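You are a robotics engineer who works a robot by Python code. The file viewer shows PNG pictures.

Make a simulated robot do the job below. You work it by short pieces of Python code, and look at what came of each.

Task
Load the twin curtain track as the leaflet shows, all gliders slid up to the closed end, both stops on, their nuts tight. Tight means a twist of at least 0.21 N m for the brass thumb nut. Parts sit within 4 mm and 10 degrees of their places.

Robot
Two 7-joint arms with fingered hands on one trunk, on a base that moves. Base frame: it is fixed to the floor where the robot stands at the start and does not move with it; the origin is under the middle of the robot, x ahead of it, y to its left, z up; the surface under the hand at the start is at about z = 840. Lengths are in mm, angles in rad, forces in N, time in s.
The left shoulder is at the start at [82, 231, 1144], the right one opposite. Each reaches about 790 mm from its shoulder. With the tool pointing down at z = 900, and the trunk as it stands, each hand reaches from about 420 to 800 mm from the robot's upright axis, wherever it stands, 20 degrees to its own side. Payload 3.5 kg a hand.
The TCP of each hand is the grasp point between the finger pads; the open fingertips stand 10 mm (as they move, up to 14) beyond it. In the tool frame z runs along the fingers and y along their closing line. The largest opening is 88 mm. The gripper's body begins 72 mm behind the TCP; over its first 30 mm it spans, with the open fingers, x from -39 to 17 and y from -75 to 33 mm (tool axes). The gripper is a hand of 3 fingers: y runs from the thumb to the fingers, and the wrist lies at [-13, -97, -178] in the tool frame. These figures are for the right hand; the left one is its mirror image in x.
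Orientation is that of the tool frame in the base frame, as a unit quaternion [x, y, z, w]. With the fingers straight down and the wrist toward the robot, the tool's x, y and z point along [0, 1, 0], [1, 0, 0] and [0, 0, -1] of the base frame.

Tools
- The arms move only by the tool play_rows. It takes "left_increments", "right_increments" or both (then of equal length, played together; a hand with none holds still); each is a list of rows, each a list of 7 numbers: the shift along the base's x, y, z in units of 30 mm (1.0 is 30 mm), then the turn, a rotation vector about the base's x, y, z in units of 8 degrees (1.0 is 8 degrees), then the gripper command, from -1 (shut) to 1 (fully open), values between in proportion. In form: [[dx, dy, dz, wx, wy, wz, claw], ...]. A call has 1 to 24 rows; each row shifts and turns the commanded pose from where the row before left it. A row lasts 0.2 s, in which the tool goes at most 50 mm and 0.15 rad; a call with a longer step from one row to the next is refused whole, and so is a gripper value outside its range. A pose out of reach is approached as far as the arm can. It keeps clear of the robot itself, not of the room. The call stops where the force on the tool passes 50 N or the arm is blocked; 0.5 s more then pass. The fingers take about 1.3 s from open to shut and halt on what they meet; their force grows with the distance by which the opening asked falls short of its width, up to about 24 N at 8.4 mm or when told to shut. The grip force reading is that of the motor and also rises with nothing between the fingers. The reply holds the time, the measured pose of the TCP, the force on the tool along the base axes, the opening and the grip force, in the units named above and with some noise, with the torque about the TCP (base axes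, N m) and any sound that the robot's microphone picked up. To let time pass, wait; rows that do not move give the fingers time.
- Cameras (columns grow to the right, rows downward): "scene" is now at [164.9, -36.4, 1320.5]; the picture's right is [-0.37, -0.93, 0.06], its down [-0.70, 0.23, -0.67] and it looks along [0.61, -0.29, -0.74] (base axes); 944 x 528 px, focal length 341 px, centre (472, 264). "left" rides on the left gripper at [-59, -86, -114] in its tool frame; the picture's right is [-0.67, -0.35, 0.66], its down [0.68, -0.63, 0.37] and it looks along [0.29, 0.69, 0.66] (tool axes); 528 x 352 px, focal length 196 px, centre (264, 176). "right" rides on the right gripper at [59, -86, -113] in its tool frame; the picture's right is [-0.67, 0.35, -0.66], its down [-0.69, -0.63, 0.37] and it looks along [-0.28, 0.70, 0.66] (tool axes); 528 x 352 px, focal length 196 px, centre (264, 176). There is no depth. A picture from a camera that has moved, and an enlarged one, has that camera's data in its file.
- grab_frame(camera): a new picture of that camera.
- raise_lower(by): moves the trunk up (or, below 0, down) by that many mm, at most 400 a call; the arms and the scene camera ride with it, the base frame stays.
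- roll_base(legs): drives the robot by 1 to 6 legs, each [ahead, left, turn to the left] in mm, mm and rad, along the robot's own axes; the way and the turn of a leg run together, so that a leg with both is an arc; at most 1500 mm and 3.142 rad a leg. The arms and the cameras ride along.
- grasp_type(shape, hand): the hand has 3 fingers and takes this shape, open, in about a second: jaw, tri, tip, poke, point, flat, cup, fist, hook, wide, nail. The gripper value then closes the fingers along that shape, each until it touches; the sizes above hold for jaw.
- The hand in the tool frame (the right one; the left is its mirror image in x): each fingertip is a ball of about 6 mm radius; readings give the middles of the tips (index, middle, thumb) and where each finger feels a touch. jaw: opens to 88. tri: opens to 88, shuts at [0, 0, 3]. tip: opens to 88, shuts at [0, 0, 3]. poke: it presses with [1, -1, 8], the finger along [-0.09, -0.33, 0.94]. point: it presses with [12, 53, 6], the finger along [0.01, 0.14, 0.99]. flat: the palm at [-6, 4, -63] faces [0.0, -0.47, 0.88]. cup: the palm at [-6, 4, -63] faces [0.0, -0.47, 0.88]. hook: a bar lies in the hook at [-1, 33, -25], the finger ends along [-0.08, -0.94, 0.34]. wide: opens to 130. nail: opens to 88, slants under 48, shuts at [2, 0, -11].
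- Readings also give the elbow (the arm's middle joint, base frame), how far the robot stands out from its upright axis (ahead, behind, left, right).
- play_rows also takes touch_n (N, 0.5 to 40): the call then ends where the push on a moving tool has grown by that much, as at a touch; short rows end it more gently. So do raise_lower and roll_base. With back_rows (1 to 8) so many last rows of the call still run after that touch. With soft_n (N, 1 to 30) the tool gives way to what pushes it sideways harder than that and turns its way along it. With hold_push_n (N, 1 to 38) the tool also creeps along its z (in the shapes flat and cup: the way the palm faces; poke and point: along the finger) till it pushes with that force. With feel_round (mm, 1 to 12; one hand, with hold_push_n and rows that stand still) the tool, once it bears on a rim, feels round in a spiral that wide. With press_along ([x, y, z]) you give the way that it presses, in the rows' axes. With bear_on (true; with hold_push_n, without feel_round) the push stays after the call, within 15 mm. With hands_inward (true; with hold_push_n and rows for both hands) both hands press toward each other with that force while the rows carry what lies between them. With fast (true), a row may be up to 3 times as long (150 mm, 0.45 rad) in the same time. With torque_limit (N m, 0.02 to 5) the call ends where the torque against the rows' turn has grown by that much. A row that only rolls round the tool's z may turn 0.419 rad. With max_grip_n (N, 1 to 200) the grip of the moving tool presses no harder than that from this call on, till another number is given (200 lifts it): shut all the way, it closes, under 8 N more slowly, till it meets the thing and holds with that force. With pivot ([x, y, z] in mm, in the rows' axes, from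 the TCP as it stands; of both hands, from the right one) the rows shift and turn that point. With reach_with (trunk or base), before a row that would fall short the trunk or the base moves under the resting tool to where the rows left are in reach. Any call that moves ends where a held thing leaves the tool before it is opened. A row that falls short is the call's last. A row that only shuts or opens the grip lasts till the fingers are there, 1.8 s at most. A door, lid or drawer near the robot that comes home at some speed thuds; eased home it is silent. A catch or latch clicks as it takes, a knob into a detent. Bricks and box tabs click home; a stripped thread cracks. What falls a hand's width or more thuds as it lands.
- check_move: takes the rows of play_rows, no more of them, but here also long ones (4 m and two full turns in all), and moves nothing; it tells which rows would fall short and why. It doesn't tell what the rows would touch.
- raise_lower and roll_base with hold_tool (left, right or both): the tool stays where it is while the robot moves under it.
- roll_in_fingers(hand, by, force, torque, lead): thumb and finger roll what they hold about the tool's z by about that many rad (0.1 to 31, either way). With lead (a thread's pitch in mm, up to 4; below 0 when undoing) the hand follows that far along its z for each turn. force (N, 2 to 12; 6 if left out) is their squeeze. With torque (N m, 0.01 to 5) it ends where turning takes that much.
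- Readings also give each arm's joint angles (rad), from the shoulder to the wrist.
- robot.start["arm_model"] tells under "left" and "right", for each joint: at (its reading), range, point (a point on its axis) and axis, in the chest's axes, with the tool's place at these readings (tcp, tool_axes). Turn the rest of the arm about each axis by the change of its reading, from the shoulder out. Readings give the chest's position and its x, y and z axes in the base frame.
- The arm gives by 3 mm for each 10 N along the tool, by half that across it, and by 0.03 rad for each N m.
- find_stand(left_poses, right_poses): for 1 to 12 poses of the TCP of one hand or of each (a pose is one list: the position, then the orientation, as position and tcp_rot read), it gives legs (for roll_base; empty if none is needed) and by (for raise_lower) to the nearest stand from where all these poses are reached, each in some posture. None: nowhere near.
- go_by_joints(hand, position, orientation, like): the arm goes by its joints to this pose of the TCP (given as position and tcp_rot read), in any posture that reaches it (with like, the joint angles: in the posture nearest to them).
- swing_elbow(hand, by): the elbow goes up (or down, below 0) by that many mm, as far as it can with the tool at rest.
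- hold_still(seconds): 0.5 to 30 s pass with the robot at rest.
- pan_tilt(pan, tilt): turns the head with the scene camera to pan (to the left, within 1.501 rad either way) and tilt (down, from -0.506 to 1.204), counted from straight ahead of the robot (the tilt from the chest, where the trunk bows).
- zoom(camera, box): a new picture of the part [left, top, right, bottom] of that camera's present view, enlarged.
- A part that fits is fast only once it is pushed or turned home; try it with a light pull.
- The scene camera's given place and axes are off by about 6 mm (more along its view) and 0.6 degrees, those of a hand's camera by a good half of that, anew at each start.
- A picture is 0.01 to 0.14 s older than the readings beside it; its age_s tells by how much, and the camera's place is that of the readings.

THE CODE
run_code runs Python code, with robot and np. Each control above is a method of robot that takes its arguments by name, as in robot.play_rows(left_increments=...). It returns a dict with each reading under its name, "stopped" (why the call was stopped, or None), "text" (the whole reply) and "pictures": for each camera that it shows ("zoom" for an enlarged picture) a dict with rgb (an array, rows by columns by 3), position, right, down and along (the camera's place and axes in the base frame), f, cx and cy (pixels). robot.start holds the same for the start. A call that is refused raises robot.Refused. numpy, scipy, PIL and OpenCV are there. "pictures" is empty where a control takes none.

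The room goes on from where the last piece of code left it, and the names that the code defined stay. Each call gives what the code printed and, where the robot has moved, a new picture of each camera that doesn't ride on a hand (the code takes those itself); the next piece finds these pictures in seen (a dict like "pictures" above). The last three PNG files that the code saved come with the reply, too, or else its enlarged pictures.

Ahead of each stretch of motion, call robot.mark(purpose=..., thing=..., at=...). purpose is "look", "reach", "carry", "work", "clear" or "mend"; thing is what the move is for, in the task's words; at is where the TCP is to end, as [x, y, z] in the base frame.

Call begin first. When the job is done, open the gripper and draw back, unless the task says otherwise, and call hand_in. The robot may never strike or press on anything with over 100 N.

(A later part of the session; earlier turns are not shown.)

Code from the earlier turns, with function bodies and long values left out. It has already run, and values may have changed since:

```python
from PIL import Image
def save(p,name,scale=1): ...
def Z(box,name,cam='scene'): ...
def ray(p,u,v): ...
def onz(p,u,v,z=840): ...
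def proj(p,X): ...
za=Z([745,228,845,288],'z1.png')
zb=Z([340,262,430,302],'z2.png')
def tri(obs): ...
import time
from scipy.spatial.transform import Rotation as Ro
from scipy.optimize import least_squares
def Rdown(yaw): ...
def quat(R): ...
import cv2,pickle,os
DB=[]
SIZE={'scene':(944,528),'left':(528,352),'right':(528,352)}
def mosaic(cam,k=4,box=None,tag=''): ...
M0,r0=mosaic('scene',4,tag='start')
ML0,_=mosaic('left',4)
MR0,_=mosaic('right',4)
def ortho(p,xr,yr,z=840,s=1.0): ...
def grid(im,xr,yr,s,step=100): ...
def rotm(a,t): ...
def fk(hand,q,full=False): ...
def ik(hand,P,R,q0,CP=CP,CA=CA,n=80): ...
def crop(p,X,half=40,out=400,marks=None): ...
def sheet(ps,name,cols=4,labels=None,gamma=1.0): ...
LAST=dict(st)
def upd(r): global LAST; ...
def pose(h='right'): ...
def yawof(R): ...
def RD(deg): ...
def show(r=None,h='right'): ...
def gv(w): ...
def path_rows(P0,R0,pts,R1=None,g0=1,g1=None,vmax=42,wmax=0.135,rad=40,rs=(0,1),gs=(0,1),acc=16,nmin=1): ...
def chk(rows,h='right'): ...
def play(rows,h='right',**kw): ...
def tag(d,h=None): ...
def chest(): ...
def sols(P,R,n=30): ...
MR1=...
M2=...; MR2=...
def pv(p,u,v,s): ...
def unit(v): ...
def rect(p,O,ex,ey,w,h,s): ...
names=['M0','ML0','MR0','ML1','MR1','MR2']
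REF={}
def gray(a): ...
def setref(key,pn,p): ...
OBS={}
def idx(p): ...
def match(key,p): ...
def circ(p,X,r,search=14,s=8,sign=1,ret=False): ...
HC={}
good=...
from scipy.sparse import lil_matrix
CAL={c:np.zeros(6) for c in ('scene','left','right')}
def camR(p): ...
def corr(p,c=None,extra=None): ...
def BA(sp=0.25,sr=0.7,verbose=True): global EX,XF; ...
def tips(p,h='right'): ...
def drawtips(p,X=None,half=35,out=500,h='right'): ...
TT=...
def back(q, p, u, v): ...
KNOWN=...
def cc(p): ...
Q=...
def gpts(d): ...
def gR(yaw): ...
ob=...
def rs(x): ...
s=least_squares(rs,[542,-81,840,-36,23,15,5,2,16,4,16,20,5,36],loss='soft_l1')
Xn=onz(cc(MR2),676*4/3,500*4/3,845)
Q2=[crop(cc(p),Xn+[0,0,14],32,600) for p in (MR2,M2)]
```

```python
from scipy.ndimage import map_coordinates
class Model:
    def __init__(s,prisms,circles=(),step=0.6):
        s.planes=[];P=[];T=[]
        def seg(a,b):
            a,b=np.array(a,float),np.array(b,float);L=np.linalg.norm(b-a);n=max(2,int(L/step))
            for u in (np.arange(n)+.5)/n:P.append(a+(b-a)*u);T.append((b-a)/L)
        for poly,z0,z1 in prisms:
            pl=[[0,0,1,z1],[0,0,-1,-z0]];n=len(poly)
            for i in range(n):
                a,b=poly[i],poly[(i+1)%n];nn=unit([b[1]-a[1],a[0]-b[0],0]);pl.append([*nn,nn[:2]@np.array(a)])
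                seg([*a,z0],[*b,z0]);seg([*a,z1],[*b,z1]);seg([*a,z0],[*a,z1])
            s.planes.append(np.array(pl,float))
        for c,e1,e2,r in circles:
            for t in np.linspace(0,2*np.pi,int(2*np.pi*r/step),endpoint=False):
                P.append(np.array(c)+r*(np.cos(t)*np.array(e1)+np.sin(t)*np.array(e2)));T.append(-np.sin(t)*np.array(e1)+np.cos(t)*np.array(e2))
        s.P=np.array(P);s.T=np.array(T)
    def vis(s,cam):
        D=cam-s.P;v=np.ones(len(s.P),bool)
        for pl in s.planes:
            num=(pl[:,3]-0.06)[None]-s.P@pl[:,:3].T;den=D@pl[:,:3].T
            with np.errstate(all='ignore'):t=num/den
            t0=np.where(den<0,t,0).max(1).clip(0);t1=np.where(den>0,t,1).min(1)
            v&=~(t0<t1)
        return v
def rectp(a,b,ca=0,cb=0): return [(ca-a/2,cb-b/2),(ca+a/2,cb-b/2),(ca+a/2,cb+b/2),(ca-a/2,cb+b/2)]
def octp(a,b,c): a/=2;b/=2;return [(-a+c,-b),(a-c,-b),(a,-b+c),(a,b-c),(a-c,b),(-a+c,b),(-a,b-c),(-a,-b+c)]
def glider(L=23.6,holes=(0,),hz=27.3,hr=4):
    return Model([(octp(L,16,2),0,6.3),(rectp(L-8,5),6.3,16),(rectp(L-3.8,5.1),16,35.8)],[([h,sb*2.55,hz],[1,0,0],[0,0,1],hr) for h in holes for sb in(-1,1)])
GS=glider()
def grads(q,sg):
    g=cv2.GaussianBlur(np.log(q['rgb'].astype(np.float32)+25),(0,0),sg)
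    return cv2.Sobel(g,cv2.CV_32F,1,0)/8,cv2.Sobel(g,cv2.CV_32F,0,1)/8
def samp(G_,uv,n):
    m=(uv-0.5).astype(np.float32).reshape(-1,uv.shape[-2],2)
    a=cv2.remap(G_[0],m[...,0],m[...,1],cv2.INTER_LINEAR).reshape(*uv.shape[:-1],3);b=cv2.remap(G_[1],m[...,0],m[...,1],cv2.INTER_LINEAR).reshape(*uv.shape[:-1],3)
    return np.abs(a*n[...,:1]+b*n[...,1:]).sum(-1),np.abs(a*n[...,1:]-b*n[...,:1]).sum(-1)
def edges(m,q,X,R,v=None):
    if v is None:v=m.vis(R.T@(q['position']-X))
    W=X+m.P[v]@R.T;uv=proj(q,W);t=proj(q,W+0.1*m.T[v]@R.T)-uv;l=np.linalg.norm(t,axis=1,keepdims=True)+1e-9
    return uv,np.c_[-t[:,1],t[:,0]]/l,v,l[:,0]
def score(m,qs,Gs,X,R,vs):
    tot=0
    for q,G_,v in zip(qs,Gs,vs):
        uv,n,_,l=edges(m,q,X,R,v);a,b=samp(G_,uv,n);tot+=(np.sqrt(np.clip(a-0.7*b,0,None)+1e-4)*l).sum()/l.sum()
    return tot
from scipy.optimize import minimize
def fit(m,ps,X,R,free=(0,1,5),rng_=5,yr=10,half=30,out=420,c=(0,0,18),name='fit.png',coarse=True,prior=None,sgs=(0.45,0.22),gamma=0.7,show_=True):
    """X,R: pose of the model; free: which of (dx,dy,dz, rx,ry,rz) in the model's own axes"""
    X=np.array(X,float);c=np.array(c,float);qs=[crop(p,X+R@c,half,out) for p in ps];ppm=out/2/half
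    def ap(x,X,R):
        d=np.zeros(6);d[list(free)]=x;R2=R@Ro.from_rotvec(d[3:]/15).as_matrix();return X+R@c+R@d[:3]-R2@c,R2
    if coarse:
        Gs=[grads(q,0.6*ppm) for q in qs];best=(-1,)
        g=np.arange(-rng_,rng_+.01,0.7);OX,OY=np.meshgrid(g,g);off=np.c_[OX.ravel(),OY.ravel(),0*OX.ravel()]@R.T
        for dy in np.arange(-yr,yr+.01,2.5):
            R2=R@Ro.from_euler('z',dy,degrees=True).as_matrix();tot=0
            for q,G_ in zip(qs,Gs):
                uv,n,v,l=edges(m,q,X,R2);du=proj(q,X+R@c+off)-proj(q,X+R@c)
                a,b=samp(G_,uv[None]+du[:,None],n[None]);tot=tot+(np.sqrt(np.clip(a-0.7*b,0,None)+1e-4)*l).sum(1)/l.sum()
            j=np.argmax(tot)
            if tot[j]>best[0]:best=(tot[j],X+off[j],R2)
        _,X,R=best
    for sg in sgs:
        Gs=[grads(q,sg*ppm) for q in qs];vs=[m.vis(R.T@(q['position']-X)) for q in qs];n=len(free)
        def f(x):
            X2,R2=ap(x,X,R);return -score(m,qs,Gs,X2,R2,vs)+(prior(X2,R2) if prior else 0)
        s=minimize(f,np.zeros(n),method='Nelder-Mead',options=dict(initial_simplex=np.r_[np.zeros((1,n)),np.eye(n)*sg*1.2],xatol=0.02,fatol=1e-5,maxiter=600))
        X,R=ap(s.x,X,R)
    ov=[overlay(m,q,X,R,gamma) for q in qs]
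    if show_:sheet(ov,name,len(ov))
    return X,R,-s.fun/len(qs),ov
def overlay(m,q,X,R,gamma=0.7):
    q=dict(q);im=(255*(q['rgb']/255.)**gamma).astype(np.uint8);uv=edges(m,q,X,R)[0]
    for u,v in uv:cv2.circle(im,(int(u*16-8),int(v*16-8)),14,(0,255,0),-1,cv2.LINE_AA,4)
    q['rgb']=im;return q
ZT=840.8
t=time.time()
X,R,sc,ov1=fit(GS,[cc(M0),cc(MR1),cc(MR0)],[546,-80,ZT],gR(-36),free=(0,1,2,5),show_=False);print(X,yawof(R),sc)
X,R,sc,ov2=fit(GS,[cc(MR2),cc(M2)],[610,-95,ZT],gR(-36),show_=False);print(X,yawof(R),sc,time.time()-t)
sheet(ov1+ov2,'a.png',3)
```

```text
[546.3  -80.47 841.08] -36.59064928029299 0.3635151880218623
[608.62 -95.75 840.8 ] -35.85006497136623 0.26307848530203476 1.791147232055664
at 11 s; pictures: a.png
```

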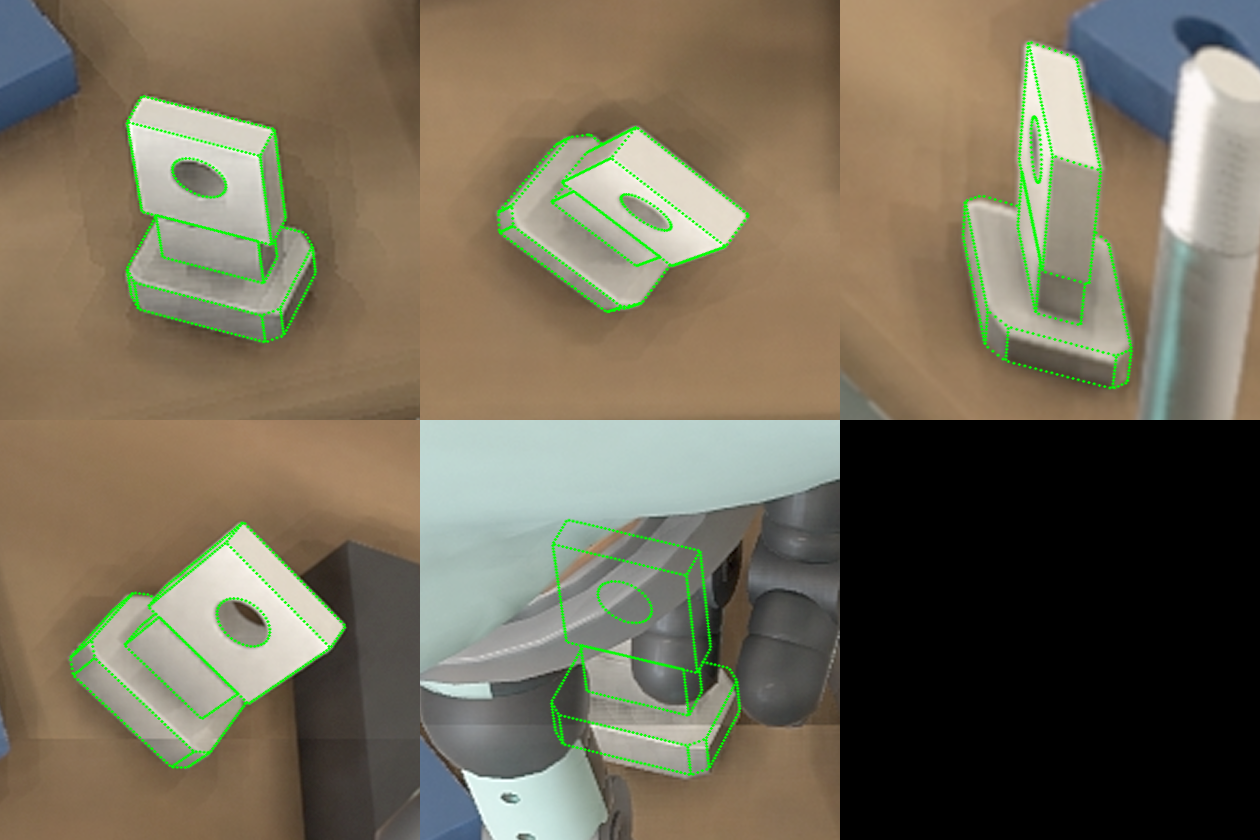

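```python
GW=gv(26)
def go(pts,R1=None,w=None,check=True,**kw):
    global GW
    pk={k:kw.pop(k) for k in list(kw) if k in('vmax','wmax','rad','rs','gs','acc','nmin')}
    P,R=pose();g1=GW if w is None else gv(w)
    if np.ndim(pts)==1:pts=[pts]
    rows=path_rows(P,R,pts,R1,g0=GW,g1=g1,**pk)
    if check:
        tx=chk(rows[:24])
        if 'every row is in reach' not in tx: print('NOT MOVED:',tx);raise RuntimeError('reach')
    r=play(rows,**kw);GW=g1;print('   err',np.array(r['right_position'])-pts[-1],'rows',len(rows),'elbow',r['right_elbow']);return r
def look(X,cam='right',half=45,keep=False):
    """one enlarged, corrected picture round the point X"""
    W,H=SIZE[cam];p0=robot.grab_frame(camera=cam)['pictures'][cam];p0['cam']=cam;q=corr(p0)
    u,v=proj(q,X);h=max(half*q['f']/((np.array(X)-q['position'])@q['along']),H/12);w=h*W/H
    h=min(h,H/2);w=min(w,W/2)
    u=np.clip(u,w,W-w);v=np.clip(v,h,H-h)
    p=robot.zoom(camera=cam,box=[float(u-w),float(v-h),float(u+w),float(v+h)])['pictures']['zoom'];p['cam']=cam;p['rgb']=np.asarray(p['rgb'])
    p['st']={k:v for k,v in LAST.items() if k not in('pictures','text','arm_model')}
    return corr(p)
GOFF=np.array([-1.2,-0.4,0]);GH=29.5   # tab centre in the tool frame; TCP height over the foot's underside
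def grasp_tcp(X,yaw): return np.array(X)+[0,0,GH]-RD(yaw)@GOFF
ZT=841.0
Xg=np.array([608.6,-95.8,ZT]);yg=-36
T=grasp_tcp(Xg,yg)
robot.mark(purpose='reach',thing='white glider',at=T.tolist())
go([T+[0,0,25]],RD(yg),w=17)
p=look(Xg+[0,0,18],half=32);X,R,sc,_=fit(GS,[p],Xg,gR(yg),rng_=3,yr=5);print(X,yawof(R),sc,LAST['right_fingertips'])
```

```text
t 11.8 stop: None | P [609.6 -94.4 896.6] yaw -36.0 tilt [-0.   0.3] F [0.7, 0.5, -0.4] T [-0.03, 0.0, 0.0] w 15.7 g 0.1 base [-0.2, -2.2, -0.001]
   > right joints allow a turn about the tool's z of: [0.524, -2.618]
   err [-0.03  0.66  1.1 ] rows 3 elbow [377.1, -298.5, 1094.2]
[613.47 -93.29 841.  ] -33.752895661506045 0.1923363618139812 [[4.8, 10.9, 2.2], [-9.3, 13.9, 3.2], [0.7, -9.6, 0.9]]
at 12 s; pictures: scene, fit.png
```

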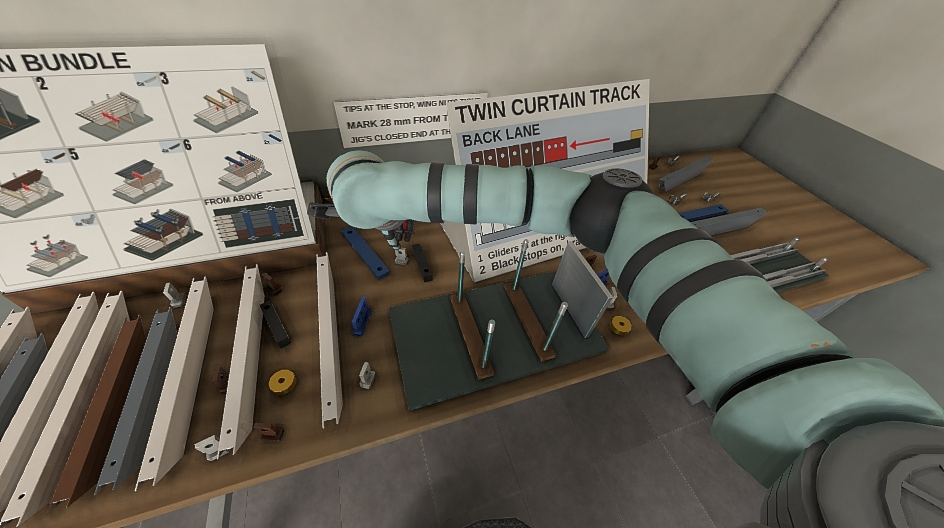

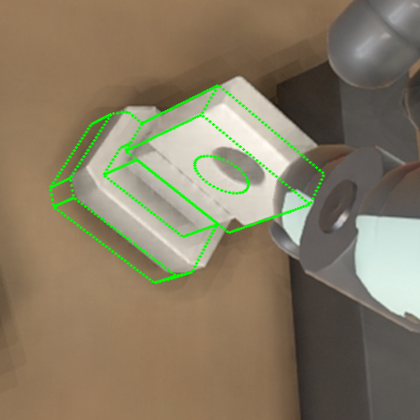

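```python
print(p['age_s'],p['position'],p['f'],p['cx'],p['cy'])
p2=look(Xg+[0,0,18],half=32);print(p2['age_s'],p2['position'],p2['f'],p2['cx'],p2['cy'])
ps=look(Xg+[0,0,18],'scene',half=32)
X,R,sc,o1=fit(GS,[p2],Xg,gR(yg),rng_=10,yr=5,show_=False);print(X,yawof(R),sc)
X,R,sc,o2=fit(GS,[ps],Xg,gR(yg),rng_=10,yr=5,show_=False);print(X,yawof(R),sc)
sheet(o1+o2,'a.png',2)
print(robot.grab_frame(camera='right')['text'])
```

```text
0.098 [ 575.51    0.46 1007.58] 951.3 416.7 -53.9
0.098 [ 575.51    0.46 1007.58] 951.3 416.7 -53.9
[614.89 -96.49 841.  ] -36.470429896742324 0.3853864488265244
[614.02 -96.92 841.  ] -35.969844959719474 0.3980120022209436
taken
at 12 s; pictures: a.png
```

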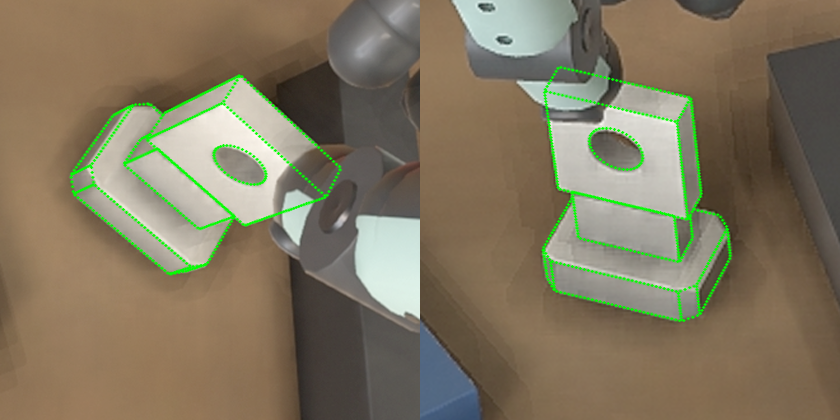

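```python
def still(n=1): return [[0,0,0,0,0,0,GW]]*n
def go(pts,R1=None,w=None,check=True,tail=1,**kw):
    global GW
    pk={k:kw.pop(k) for k in list(kw) if k in('vmax','wmax','rad','rs','gs','acc','nmin')}
    P,R=pose();g1=GW if w is None else gv(w)
    if np.ndim(pts)==1:pts=[pts]
    rows=path_rows(P,R,pts,R1,g0=GW,g1=g1,**pk)
    if check:
        tx=chk(rows[:24])
        if 'every row is in reach' not in tx: print('NOT MOVED:',tx);raise RuntimeError('reach')
    GW=g1
    r=play(rows+still(tail),**kw);print('   err',np.array(r['right_position'])-pts[-1],'rows',len(rows),'elbow',r['right_elbow']);return r
Xg=np.array([614.3,-96.8,ZT]);yg=-36.2;T=grasp_tcp(Xg,yg)
robot.mark(purpose='reach',thing='white glider',at=T.tolist())
go([T+[0,0,20],T],RD(yg),acc=8,vmax=14,rad=6)
p=look(Xg+[0,0,18],half=32);ps=look(Xg+[0,0,18],'scene',half=32)
X,R,sc,o1=fit(GS,[p],Xg,gR(yg),rng_=5,yr=5,show_=False);print(X,yawof(R),sc)
X,R,sc,o2=fit(GS,[ps],Xg,gR(yg),rng_=5,yr=5,show_=False);print(X,yawof(R),sc,LAST['right_fingertips'])
sheet(o1+o2,'a.png',2)
```

```text
t 13.0 stop: None | P [614.9 -95.6 870.2] yaw -36.0 tilt [0.1 0.2] F [0.4, 0.4, 0.5] T [0.0, 0.03, 0.03] w 14.7 g 0.0 base [-0.2, -2.2, -0.001]
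   > right joints allow a turn about the tool's z of: [1.047, -2.618]
   err [-0.43  0.47 -0.3 ] rows 4 elbow [380.0, -293.3, 1078.1]
[614.72 -96.07 841.  ] -36.10175272320684 0.3088252838515098
[614.02 -96.86 841.  ] -35.538493926291075 0.3224678960475903 [[5.1, 14.3, 3.1], [-9.2, 14.9, 2.5], [0.2, -15.2, 2.7]]
at 13 s; pictures: scene, a.png
```

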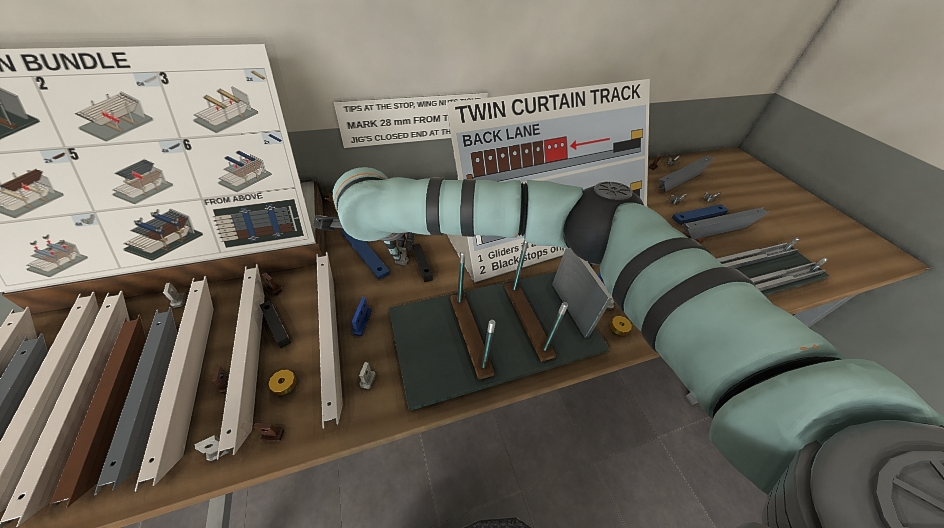

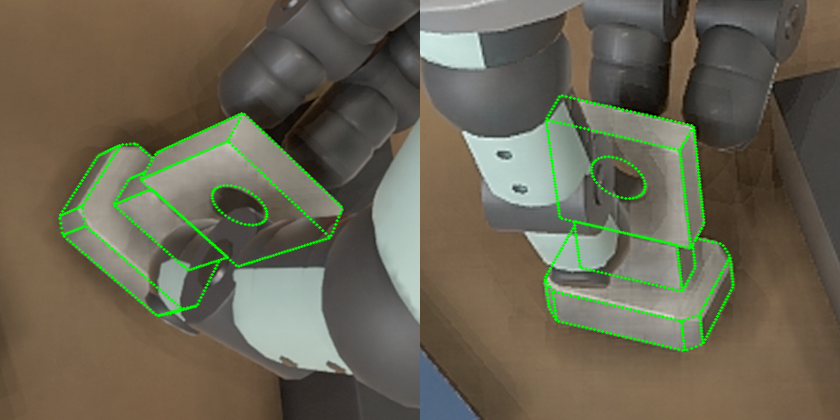

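```python
GW=-1.0
r=play(still(1),max_grip_n=7.5);print(r['right_fingertips'])
def held(m=None,X0=None,R0=None,scene=True,half=32,c=(0,0,18),name='a.png',coarse=True):
    m=m or GS;P,R=pose()
    if X0 is None: X0=P+R@(GOFF+[0,0,GH]);R0=gR(yawof(R))
    ps=[look(X0+R0@np.array(c),half=half)]+([look(X0+R0@np.array(c),'scene',half=half)] if scene else [])
    X,Rg,sc,ov=fit(m,ps,X0,R0,free=(0,1,2,3,4,5),rng_=2,yr=5,half=half,c=c,name=name,coarse=coarse)
    Xt=R.T@(X-P);Rt=R.T@Rg
    print('held: foot in tool',Xt,'| rot vs nominal (deg, about tab-long, normal, up)',np.degrees(Ro.from_matrix((R@np.diag([-1,1,-1.])).T@Rg).as_rotvec()),'score %.2f'%sc,'| world',X)
    return Xt,Rt
Xt,Rt=held()
```

```text
t 14.1 stop: None | P [615.  -95.6 870.1] yaw -36.0 tilt [0.1 0.2] F [0.4, 0.4, -0.1] T [0.03, -0.01, -0.01] w 0.0 g 6.9 base [-0.2, -2.2, -0.001]
   > left_mean force: [0.08, -0.01, -0.01]
   > right_mean force: [0.23, -0.07, 0.14]
   > right_touch: [[4.9, 3.0, 2.5], [-8.9, 3.3, 3.3], [-0.3, -2.5, 2.0]]
   > right joints allow a turn about the tool's z of: [1.047, -2.618]
[[5.9, 7.3, 3.7], [-8.6, 7.8, 2.5], [0.0, -6.0, 3.5]]
held: foot in tool [-0.88  0.26 30.01] | rot vs nominal (deg, about tab-long, normal, up) [-3.2   0.07  2.9 ] score 0.30 | world [614.72 -96.39 840.09]
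at 14 s; pictures: scene, a.png
```

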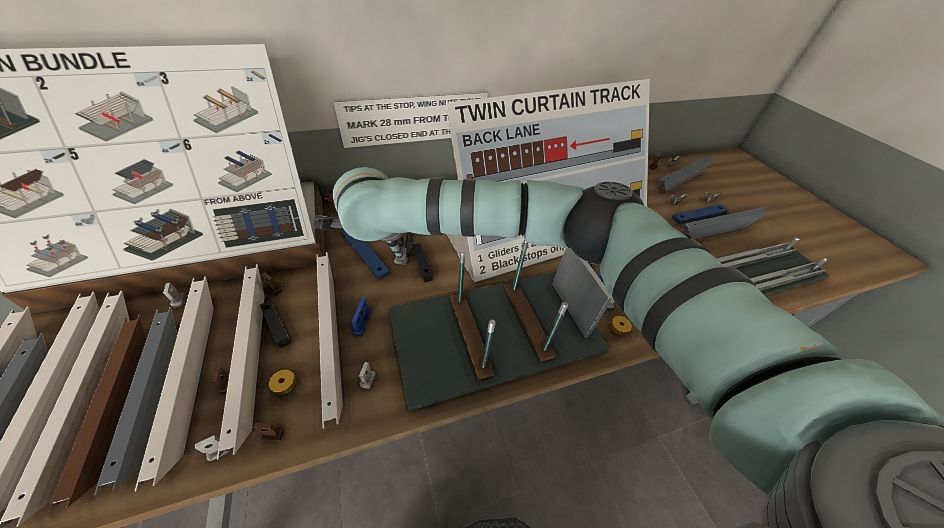

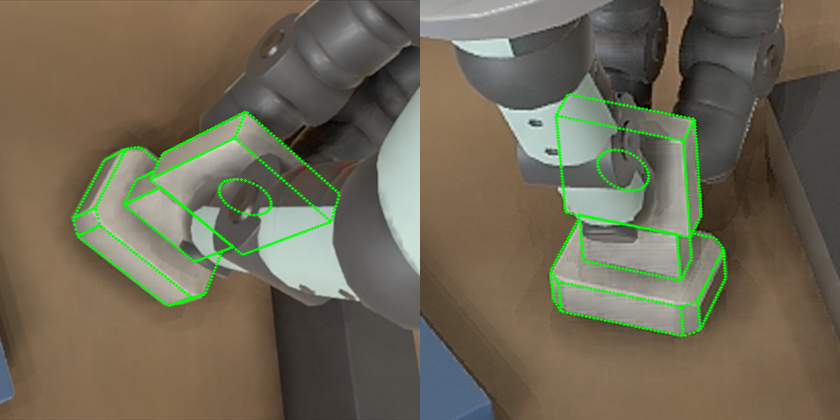

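```python
robot.mark(purpose='carry',thing='white glider to the front lane',at=[325,-838,880])
P,R=pose()
go([P+[0,0,80],[500,-110,1045]],RD(-4),rad=60,rs=(0.3,1),tail=0)
Xt,Rt=held(scene=False)
```

```text
t 16.4 stop: None | P [ 500.7 -111.3 1044.5] yaw -4.0 tilt [ 0.1 -0.4] F [-0.8, -0.1, 0.1] T [0.04, 0.03, 0.01] w 0.0 g 6.8 base [-0.2, -2.2, -0.001]
   > right_touch: [[5.8, 2.3, 3.5], [-10.4, 4.2, 3.0], [-0.2, -1.6, 1.9]]
   > right joints allow a turn about the tool's z of: [1.396, -2.269]
   err [ 0.7 -1.3 -0.5] rows 9 elbow [340.3, -392.2, 1163.9]
held: foot in tool [-2.53 -2.54 29.42] | rot vs nominal (deg, about tab-long, normal, up) [-6.06  0.01  4.01] score 0.30 | world [ 498.03 -113.86 1015.1 ]
at 16 s; pictures: scene, a.png
```

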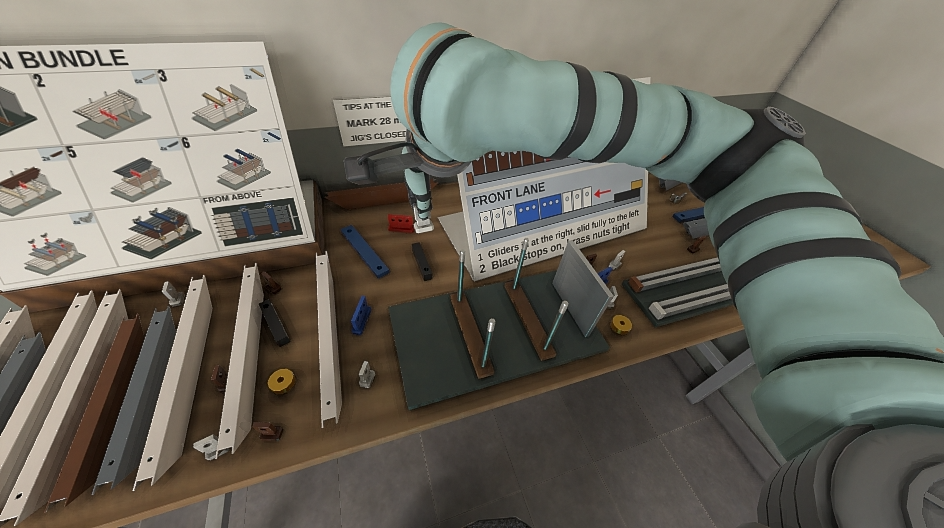

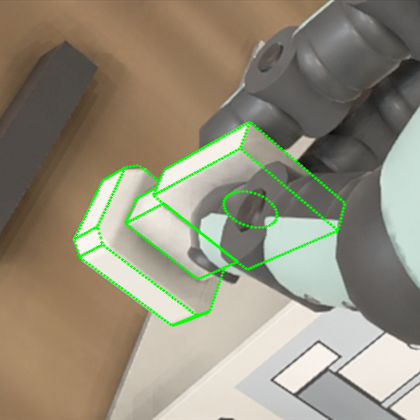

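```python
def base(): return np.array(LAST['robot x, y, heading'],float)
def roll_to(x,y,hd=0.0,**kw):
    """one leg to the stand (x,y,heading in degrees)"""
    b=base();a=np.radians(hd)-b[2];c,s=np.cos(b[2]),np.sin(b[2]);d=np.array([[c,s],[-s,c]])@(np.array([x,y])-b[:2])
    if abs(a)>1e-4:
        V=np.array([[np.sin(a),-(1-np.cos(a))],[1-np.cos(a),np.sin(a)]])/a;d=np.linalg.solve(V,d)
    r=upd(robot.roll_base(legs=[[float(d[0]),float(d[1]),float(a)]],**kw));show(r);return r
roll_to(-150,-430,0)
Xt,Rt=held()
M3=tag(mosaic('scene',4,box=[236,66,944,462])[0]);save(M3,'b.png',0.6)
```

```text
t 19.3 stop: None | P [ 352.7 -541.2 1044.2] yaw -3.5 tilt [-0.  -0.5] F [-0.4, -0.7, 0.1] T [0.02, 0.01, 0.02] w 0.0 g 7.4 base [-150.7, -433.9, 0.009]
   > right_touch: [[4.9, 3.3, 3.3], [-10.5, 2.5, 2.6], [-0.2, -2.0, 2.3]]
held: foot in tool [-2.33 -2.06 28.94] | rot vs nominal (deg, about tab-long, normal, up) [-5.51 -0.68 -0.48] score 0.30 | world [ 350.5  -543.64 1015.28]
at 19 s; pictures: scene, a.png, b.png
```

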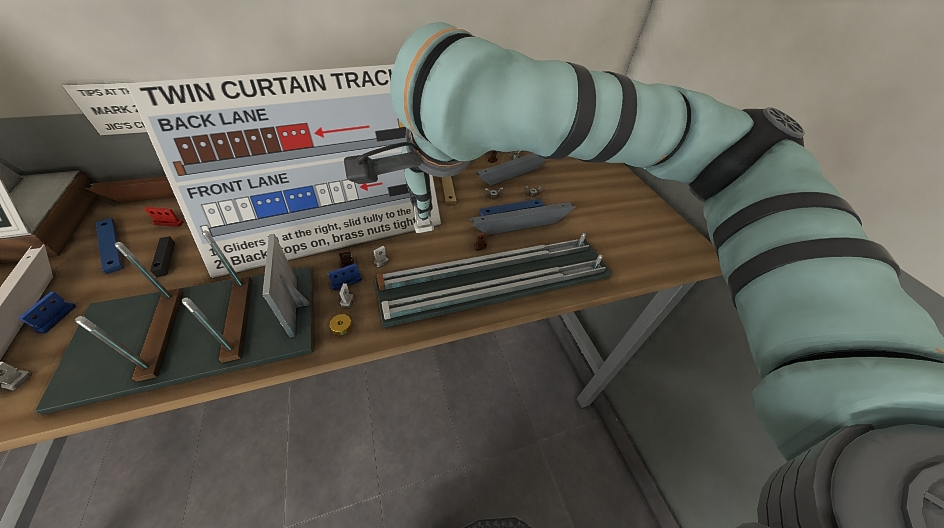

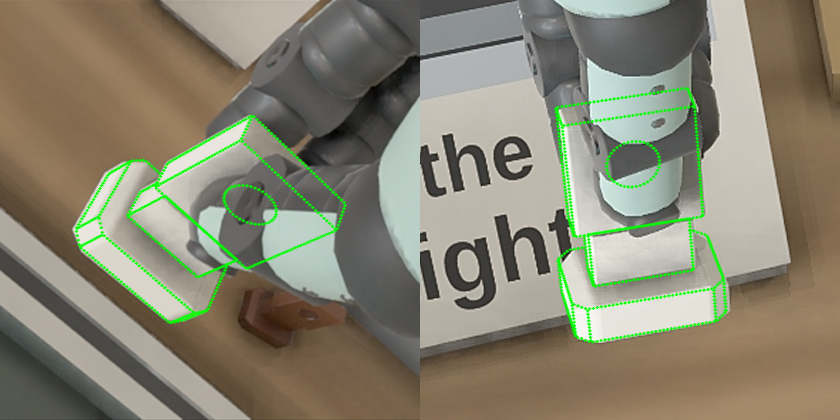

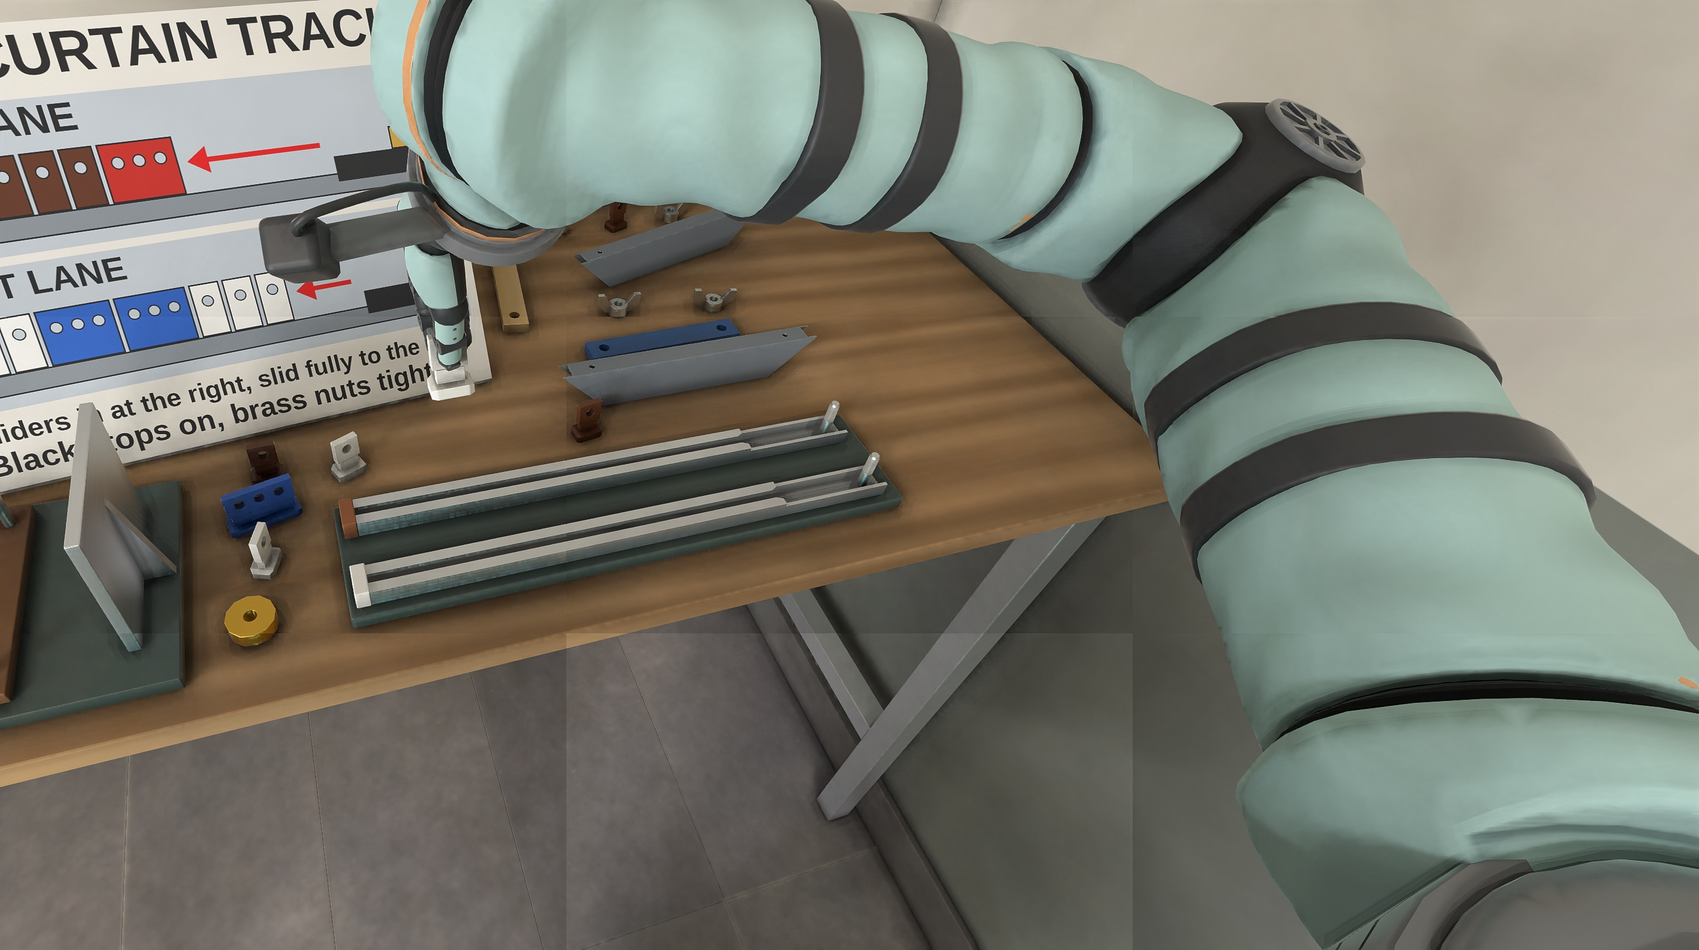

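```python
MR3=tag(mosaic('right',4)[0])
for p_ in (M3,MR3): print([match(k_,p_) for k_ in REF])
def addhole(hn,p_,r,X=None,search=4):
    X=XF['hole',hn] if X is None else X
    Xc,rr,mx,im=circ(corr(p_),X,r,search=search);print(hn,Xc-X,'%.1f %.1f'%(rr,mx));OBS.setdefault(('hole',hn),{})[idx(p_)]=proj(corr(p_),Xc);return im
addhole('nut2',M3,4.3)
BA();print(EX[-2:])
Image.fromarray(MR3['rgb']).resize((1584,1056)).save('c.png')
E3=look([355,-845,860],'scene',half=40);save(E3,'a.png',1.7)
```

```text
[61, 0, 0, 0]
[49, 0, 0, 0]
nut2 [-0.39 -0.01  0.  ] 4.3 16.6
scene [-3.29  0.3  -5.05  5.64 -1.99 -2.51] +- [0.63 0.74 0.83 1.23 0.85 0.85]
left [-3.    1.64 -4.19 -4.03  1.03  5.97] +- [0.68 0.61 0.74 0.9  1.07 0.92]
right [-0.67  1.17  3.1  -1.24 -6.4   1.38] +- [0.5  0.47 0.71 0.96 0.91 0.75]
median resid 0.03894388992549125 per picture rms [0.09 0.15 0.31 0.39 0.18 0.28] known [-0.19 -0.14 -1.06 -0.94  0.1  -0.56  0.09 -0.3  -0.05 -0.05 -0.08 -0.37]
blue1 [599.07 -53.1  851.08]
blue2 [714.47 -17.   850.77]
stop1 [ 561.8  -130.29  858.99]
ch1 [610.5   37.39 880.96]
nut1 [432.37 113.03 856.9 ]
nut2 [ 348.7  -403.61  857.45]
[[-0.03 -0.04 -0.    0.21  0.01  0.04]
 [ 0.03  0.13  0.12 -0.52  0.04  0.06]]
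at 19 s; pictures: c.png, a.png
```

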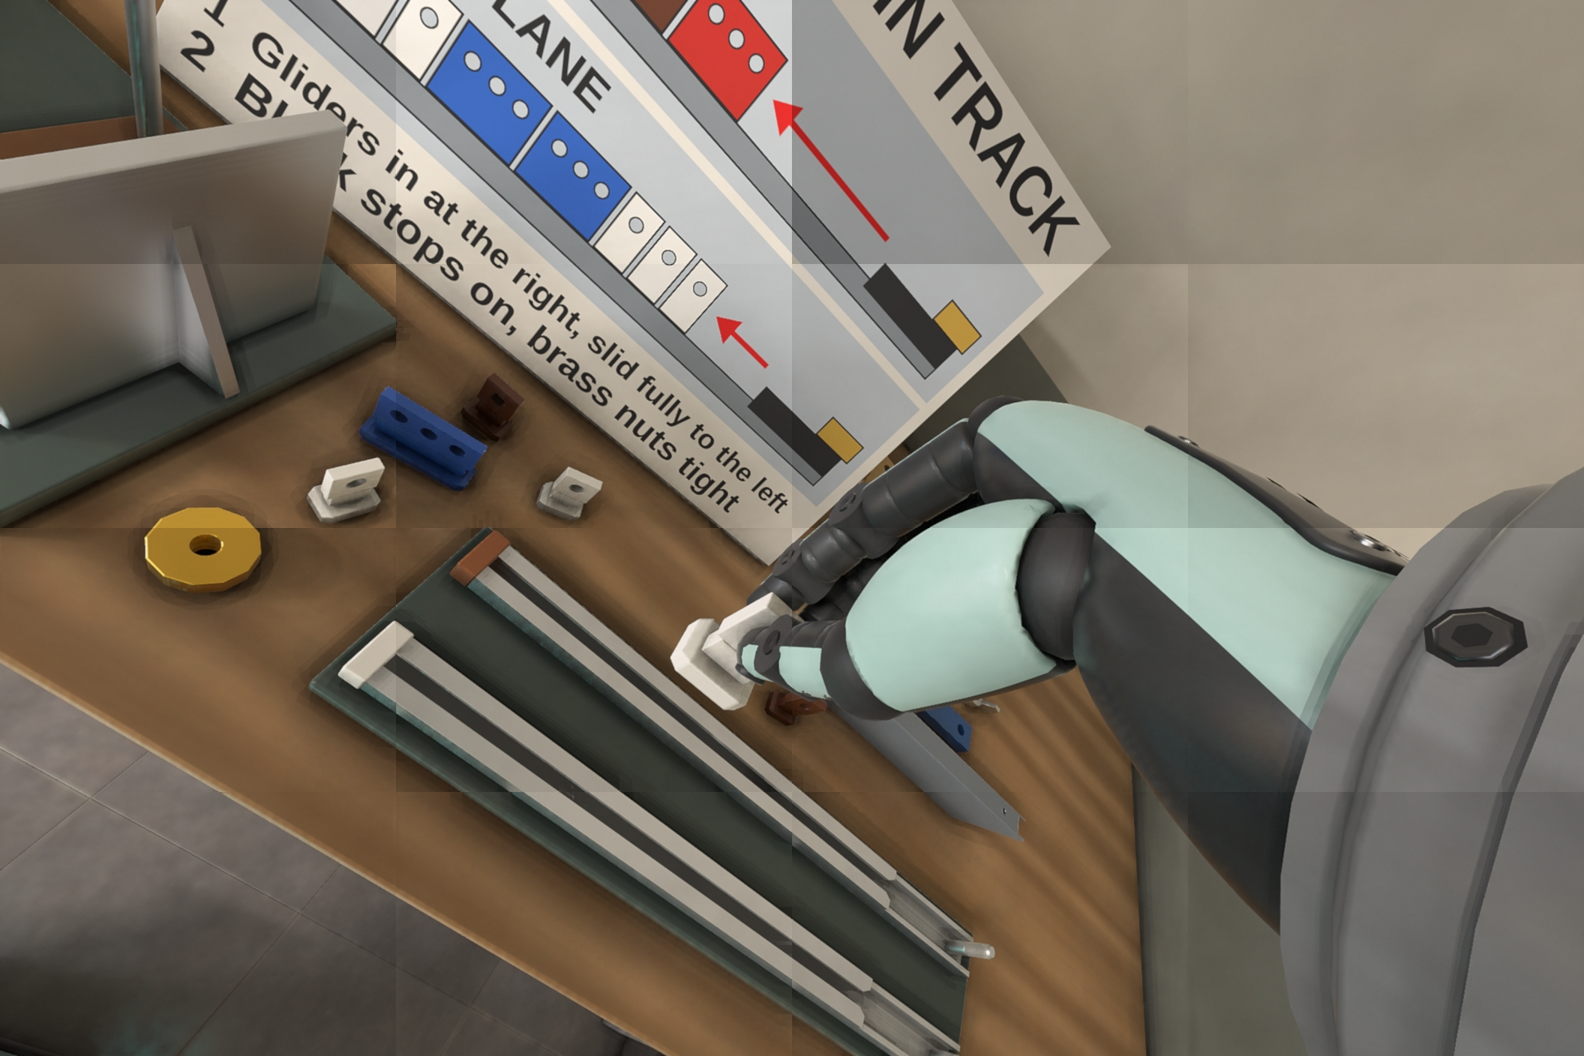

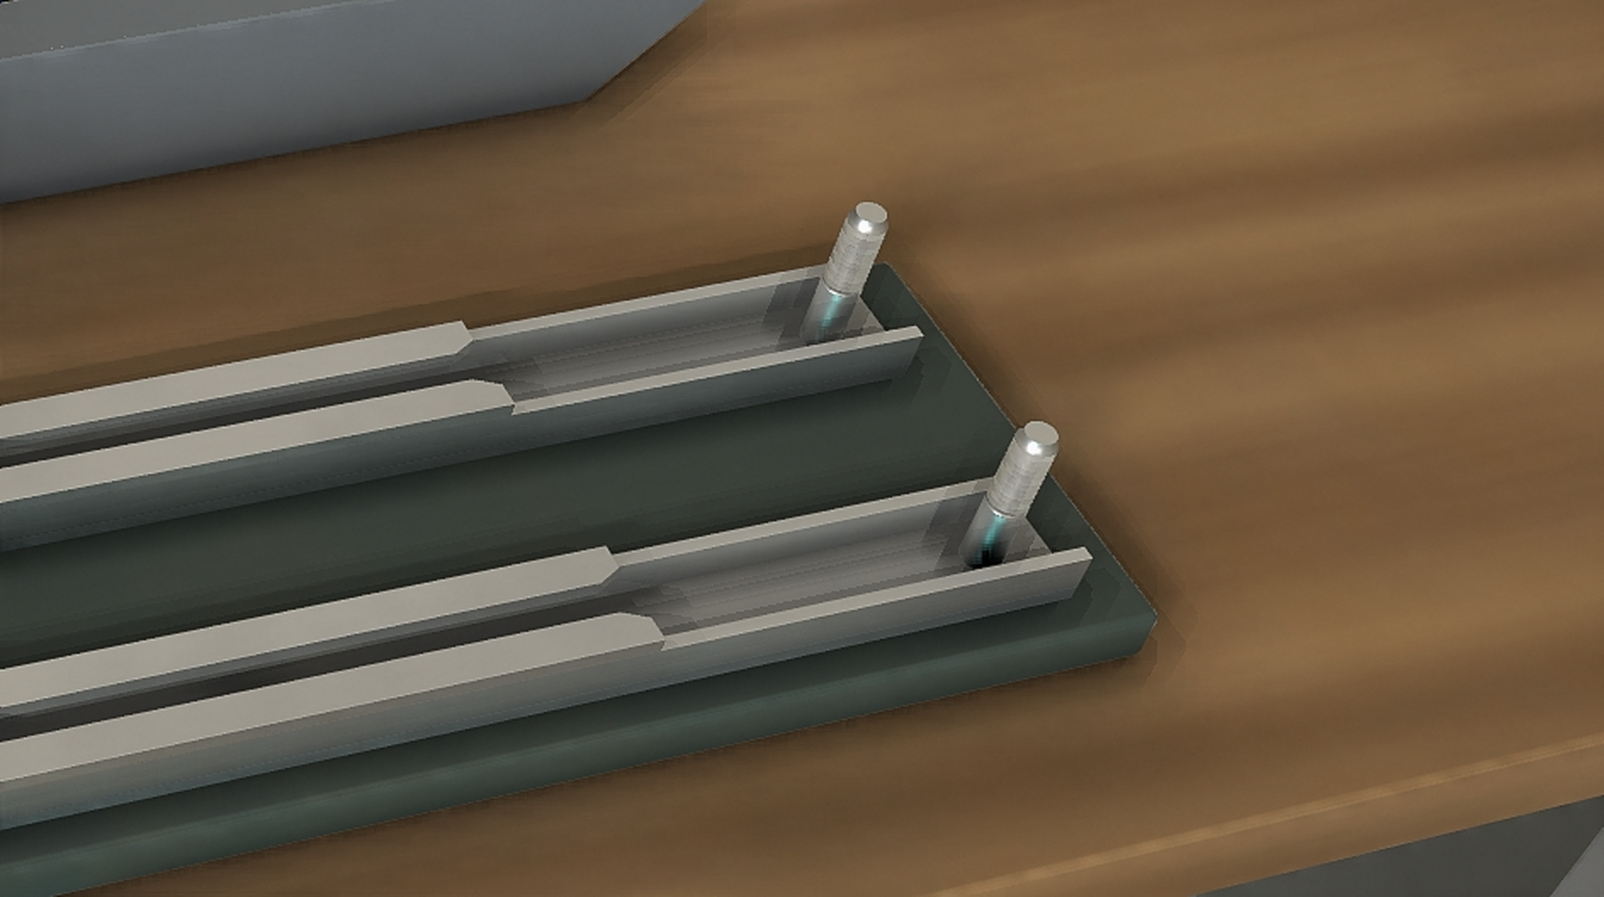

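```python
ZA=corr(dict(za,cam='scene'));E3=corr(dict(E3,**{}),c=np.zeros(6))
pts=dict(studB=((495,80),(870,211)),studF=((744,261),(1040,431)),Fwall_no=((746,364),(1092,558)),Fwall_ni=((735,355),(1086,547)),Flip_no=((472,433),(665,637)),Flip_nc=((455,418),(652,618)),Flip_ne=((433,413),(622,613)),
Flip_fo=((384,358),(607,546)),Flip_fc=((402,374),(619,566)),Flip_fe=((393,386),(599,581)),Bwall_no=((503,182),(922,335)),Bwall_ni=((492,174),(917,326)),Blip_no=((234,240),(514,403)),Blip_fo=((156,173),(462,320)),Blip_fc=((172,188),(473,339)),Blip_fe=((164,199),(453,353)))
TP={}
for n,(a,b) in pts.items():
    TP[n],e=tri([(ZA,*a),(E3,b[0]/1.7,b[1]/1.7)]);print(n,TP[n],e[0].round(2))
Qc=[crop(cc(p_),[378,-490,860],55,700) for p_ in (M3,MR3)];sheet(Qc,'a.png',2)
Qe=[crop(cc(p_),[350,-835,860],70,700) for p_ in (MR0,MR3)];sheet(Qe,'b.png',2)
```

```text
studB [ 384.51 -869.43  888.92] 0.16
studF [ 324.35 -865.58  889.2 ] 0.1
Fwall_no [ 311.38 -878.35  864.37] 0.07
Fwall_ni [ 314.18 -879.14  864.16] 0.07
Flip_no [ 317.35 -789.    867.17] 0.02
Flip_nc [ 321.51 -788.67  867.77] 0.03
Flip_ne [ 323.75 -783.53  868.67] 0.1
Flip_fo [ 339.18 -789.89  867.95] 0.1
Flip_fc [ 334.51 -789.71  867.62] 0.14
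Flip_fe [ 332.74 -784.55  867.31] 0.19
Bwall_no [ 371.18 -881.65  864.5 ] 0.02
Bwall_ni [ 374.21 -882.8   863.87] 0.05
Blip_no [ 377.43 -792.8   866.76] 0.19
Blip_fo [ 399.13 -793.46  867.89] 0.06
Blip_fc [ 394.42 -793.36  867.36] 0.13
Blip_fe [ 392.26 -787.76  867.42] 0.22
at 19 s; pictures: a.png, b.png
```

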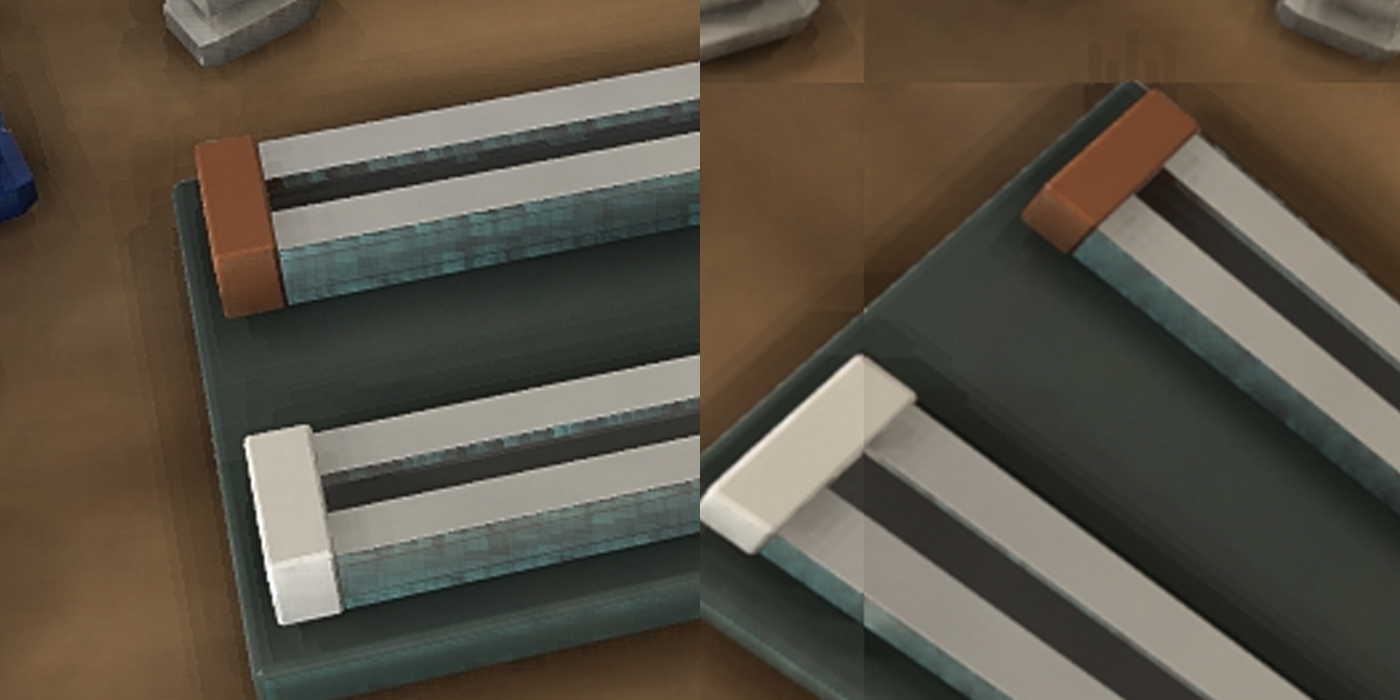

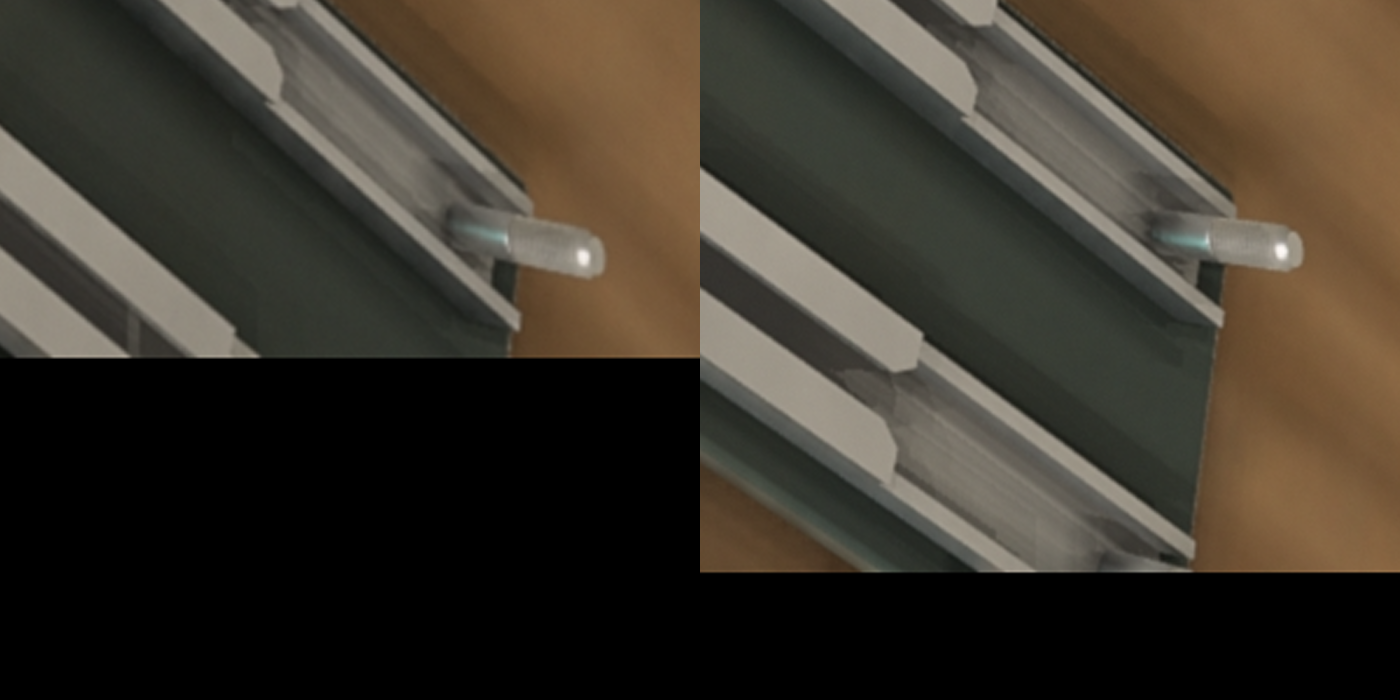

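```python
for n,a,b in [('Fno',(335,551),(74,537)),('Fni',(329,514),(131,487)),('Ffi',(322,476),(164,447)),('Ffo',(314,432),(219,404)),('Bno',(277,249),(397,228)),('Bni',(271,213),(437,195)),('Bfi',(265,179),(464,164)),('Bfo',(259,142),(498,133)),('Fbot',(344,608),(62,548))]:
    TP[n],e=tri([(Qc[0],*a),(Qc[1],*b)]);print(n,TP[n],e[0].round(2))
Fc=(TP['Fno']+TP['Ffo']+TP['Fni']+TP['Ffi'])/4;Bc=(TP['Bno']+TP['Bfo']+TP['Bni']+TP['Bfi'])/4
for c_,s_ in((Fc,TP['studF']),(Bc,TP['studB'])): d=s_-c_;print(c_,np.degrees(np.arctan2(d[0],-d[1])),np.hypot(*d[:2]))
RT=gR(-3.5)
for n in TP: print(n,RT.T@(TP[n]-[*Fc[:2],0]))
def vert(p,u,v,X):
    o,d=ray(p,u,v);t=(np.array(X[:2])-o[:2])@d[:2]/(d[:2]@d[:2]);return o+t*d
print('wall foot',vert(E3,1073/1.7,596/1.7,TP['Fwall_no']))
Xf=TP['Fwall_ni']+RT@[0,17.2,0];print('floor',vert(E3,1028/1.7,518/1.7,Xf),Xf)
```

```text
Fno [ 333.92 -479.29  870.65] 0.16
Fni [ 343.69 -480.13  866.43] 0.03
Ffi [ 349.8  -480.11  867.89] 0.45
Ffo [ 358.79 -481.14  867.03] 0.0
Bno [ 394.64 -482.83  868.33] 0.1
Bni [ 403.83 -483.72  866.38] 0.13
Bfi [ 410.47 -483.87  867.18] 0.19
Bfo [ 418.51 -484.51  867.16] 0.18
Fbot [ 335.85 -479.14  853.  ] 0.16
[ 346.55 -480.17  868.  ] -3.297322199508051 386.0470028062508
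[ 406.86 -483.73  867.26] -3.3163177445046994 386.349450874101
studB [386.22  61.65 888.92]
studF [386.04   1.37 889.2 ]
Fwall_no [399.58 -10.8  864.37]
Fwall_ni [400.2   -7.96 864.16]
Flip_no [310.04 -10.29 867.17]
Flip_nc [309.45  -6.16 867.77]
Flip_ne [304.18  -4.24 868.67]
Flip_fo [309.59  11.55 867.95]
Flip_fc [309.7    6.88 867.62]
Flip_fe [304.66   4.8  867.31]
Bwall_no [399.23  49.09 864.5 ]
Bwall_ni [400.19  52.19 863.87]
Blip_no [310.16  49.9  866.76]
Blip_fo [309.49  71.61 867.89]
Blip_fc [309.69  66.9  867.36]
Blip_fe [304.22  64.4  867.42]
Fno [ -0.11 -12.66 870.65]
Fni [  0.14  -2.85 866.43]
Ffi [ -0.26   3.24 867.89]
Ffo [  0.23  12.27 867.03]
Bno [ -0.28  48.16 868.33]
Bni [  0.05  57.38 866.38]
Bfi [ -0.21  64.02 867.18]
Bfo [ -0.06  72.09 867.16]
Fbot [ -0.37 -10.75 853.  ]
wall foot [ 311.19 -878.49  853.81]
floor [ 329.92 -881.26  854.87] [ 331.35 -880.19  864.16]
at 19 s; pictures: none, as the robot has not moved
```

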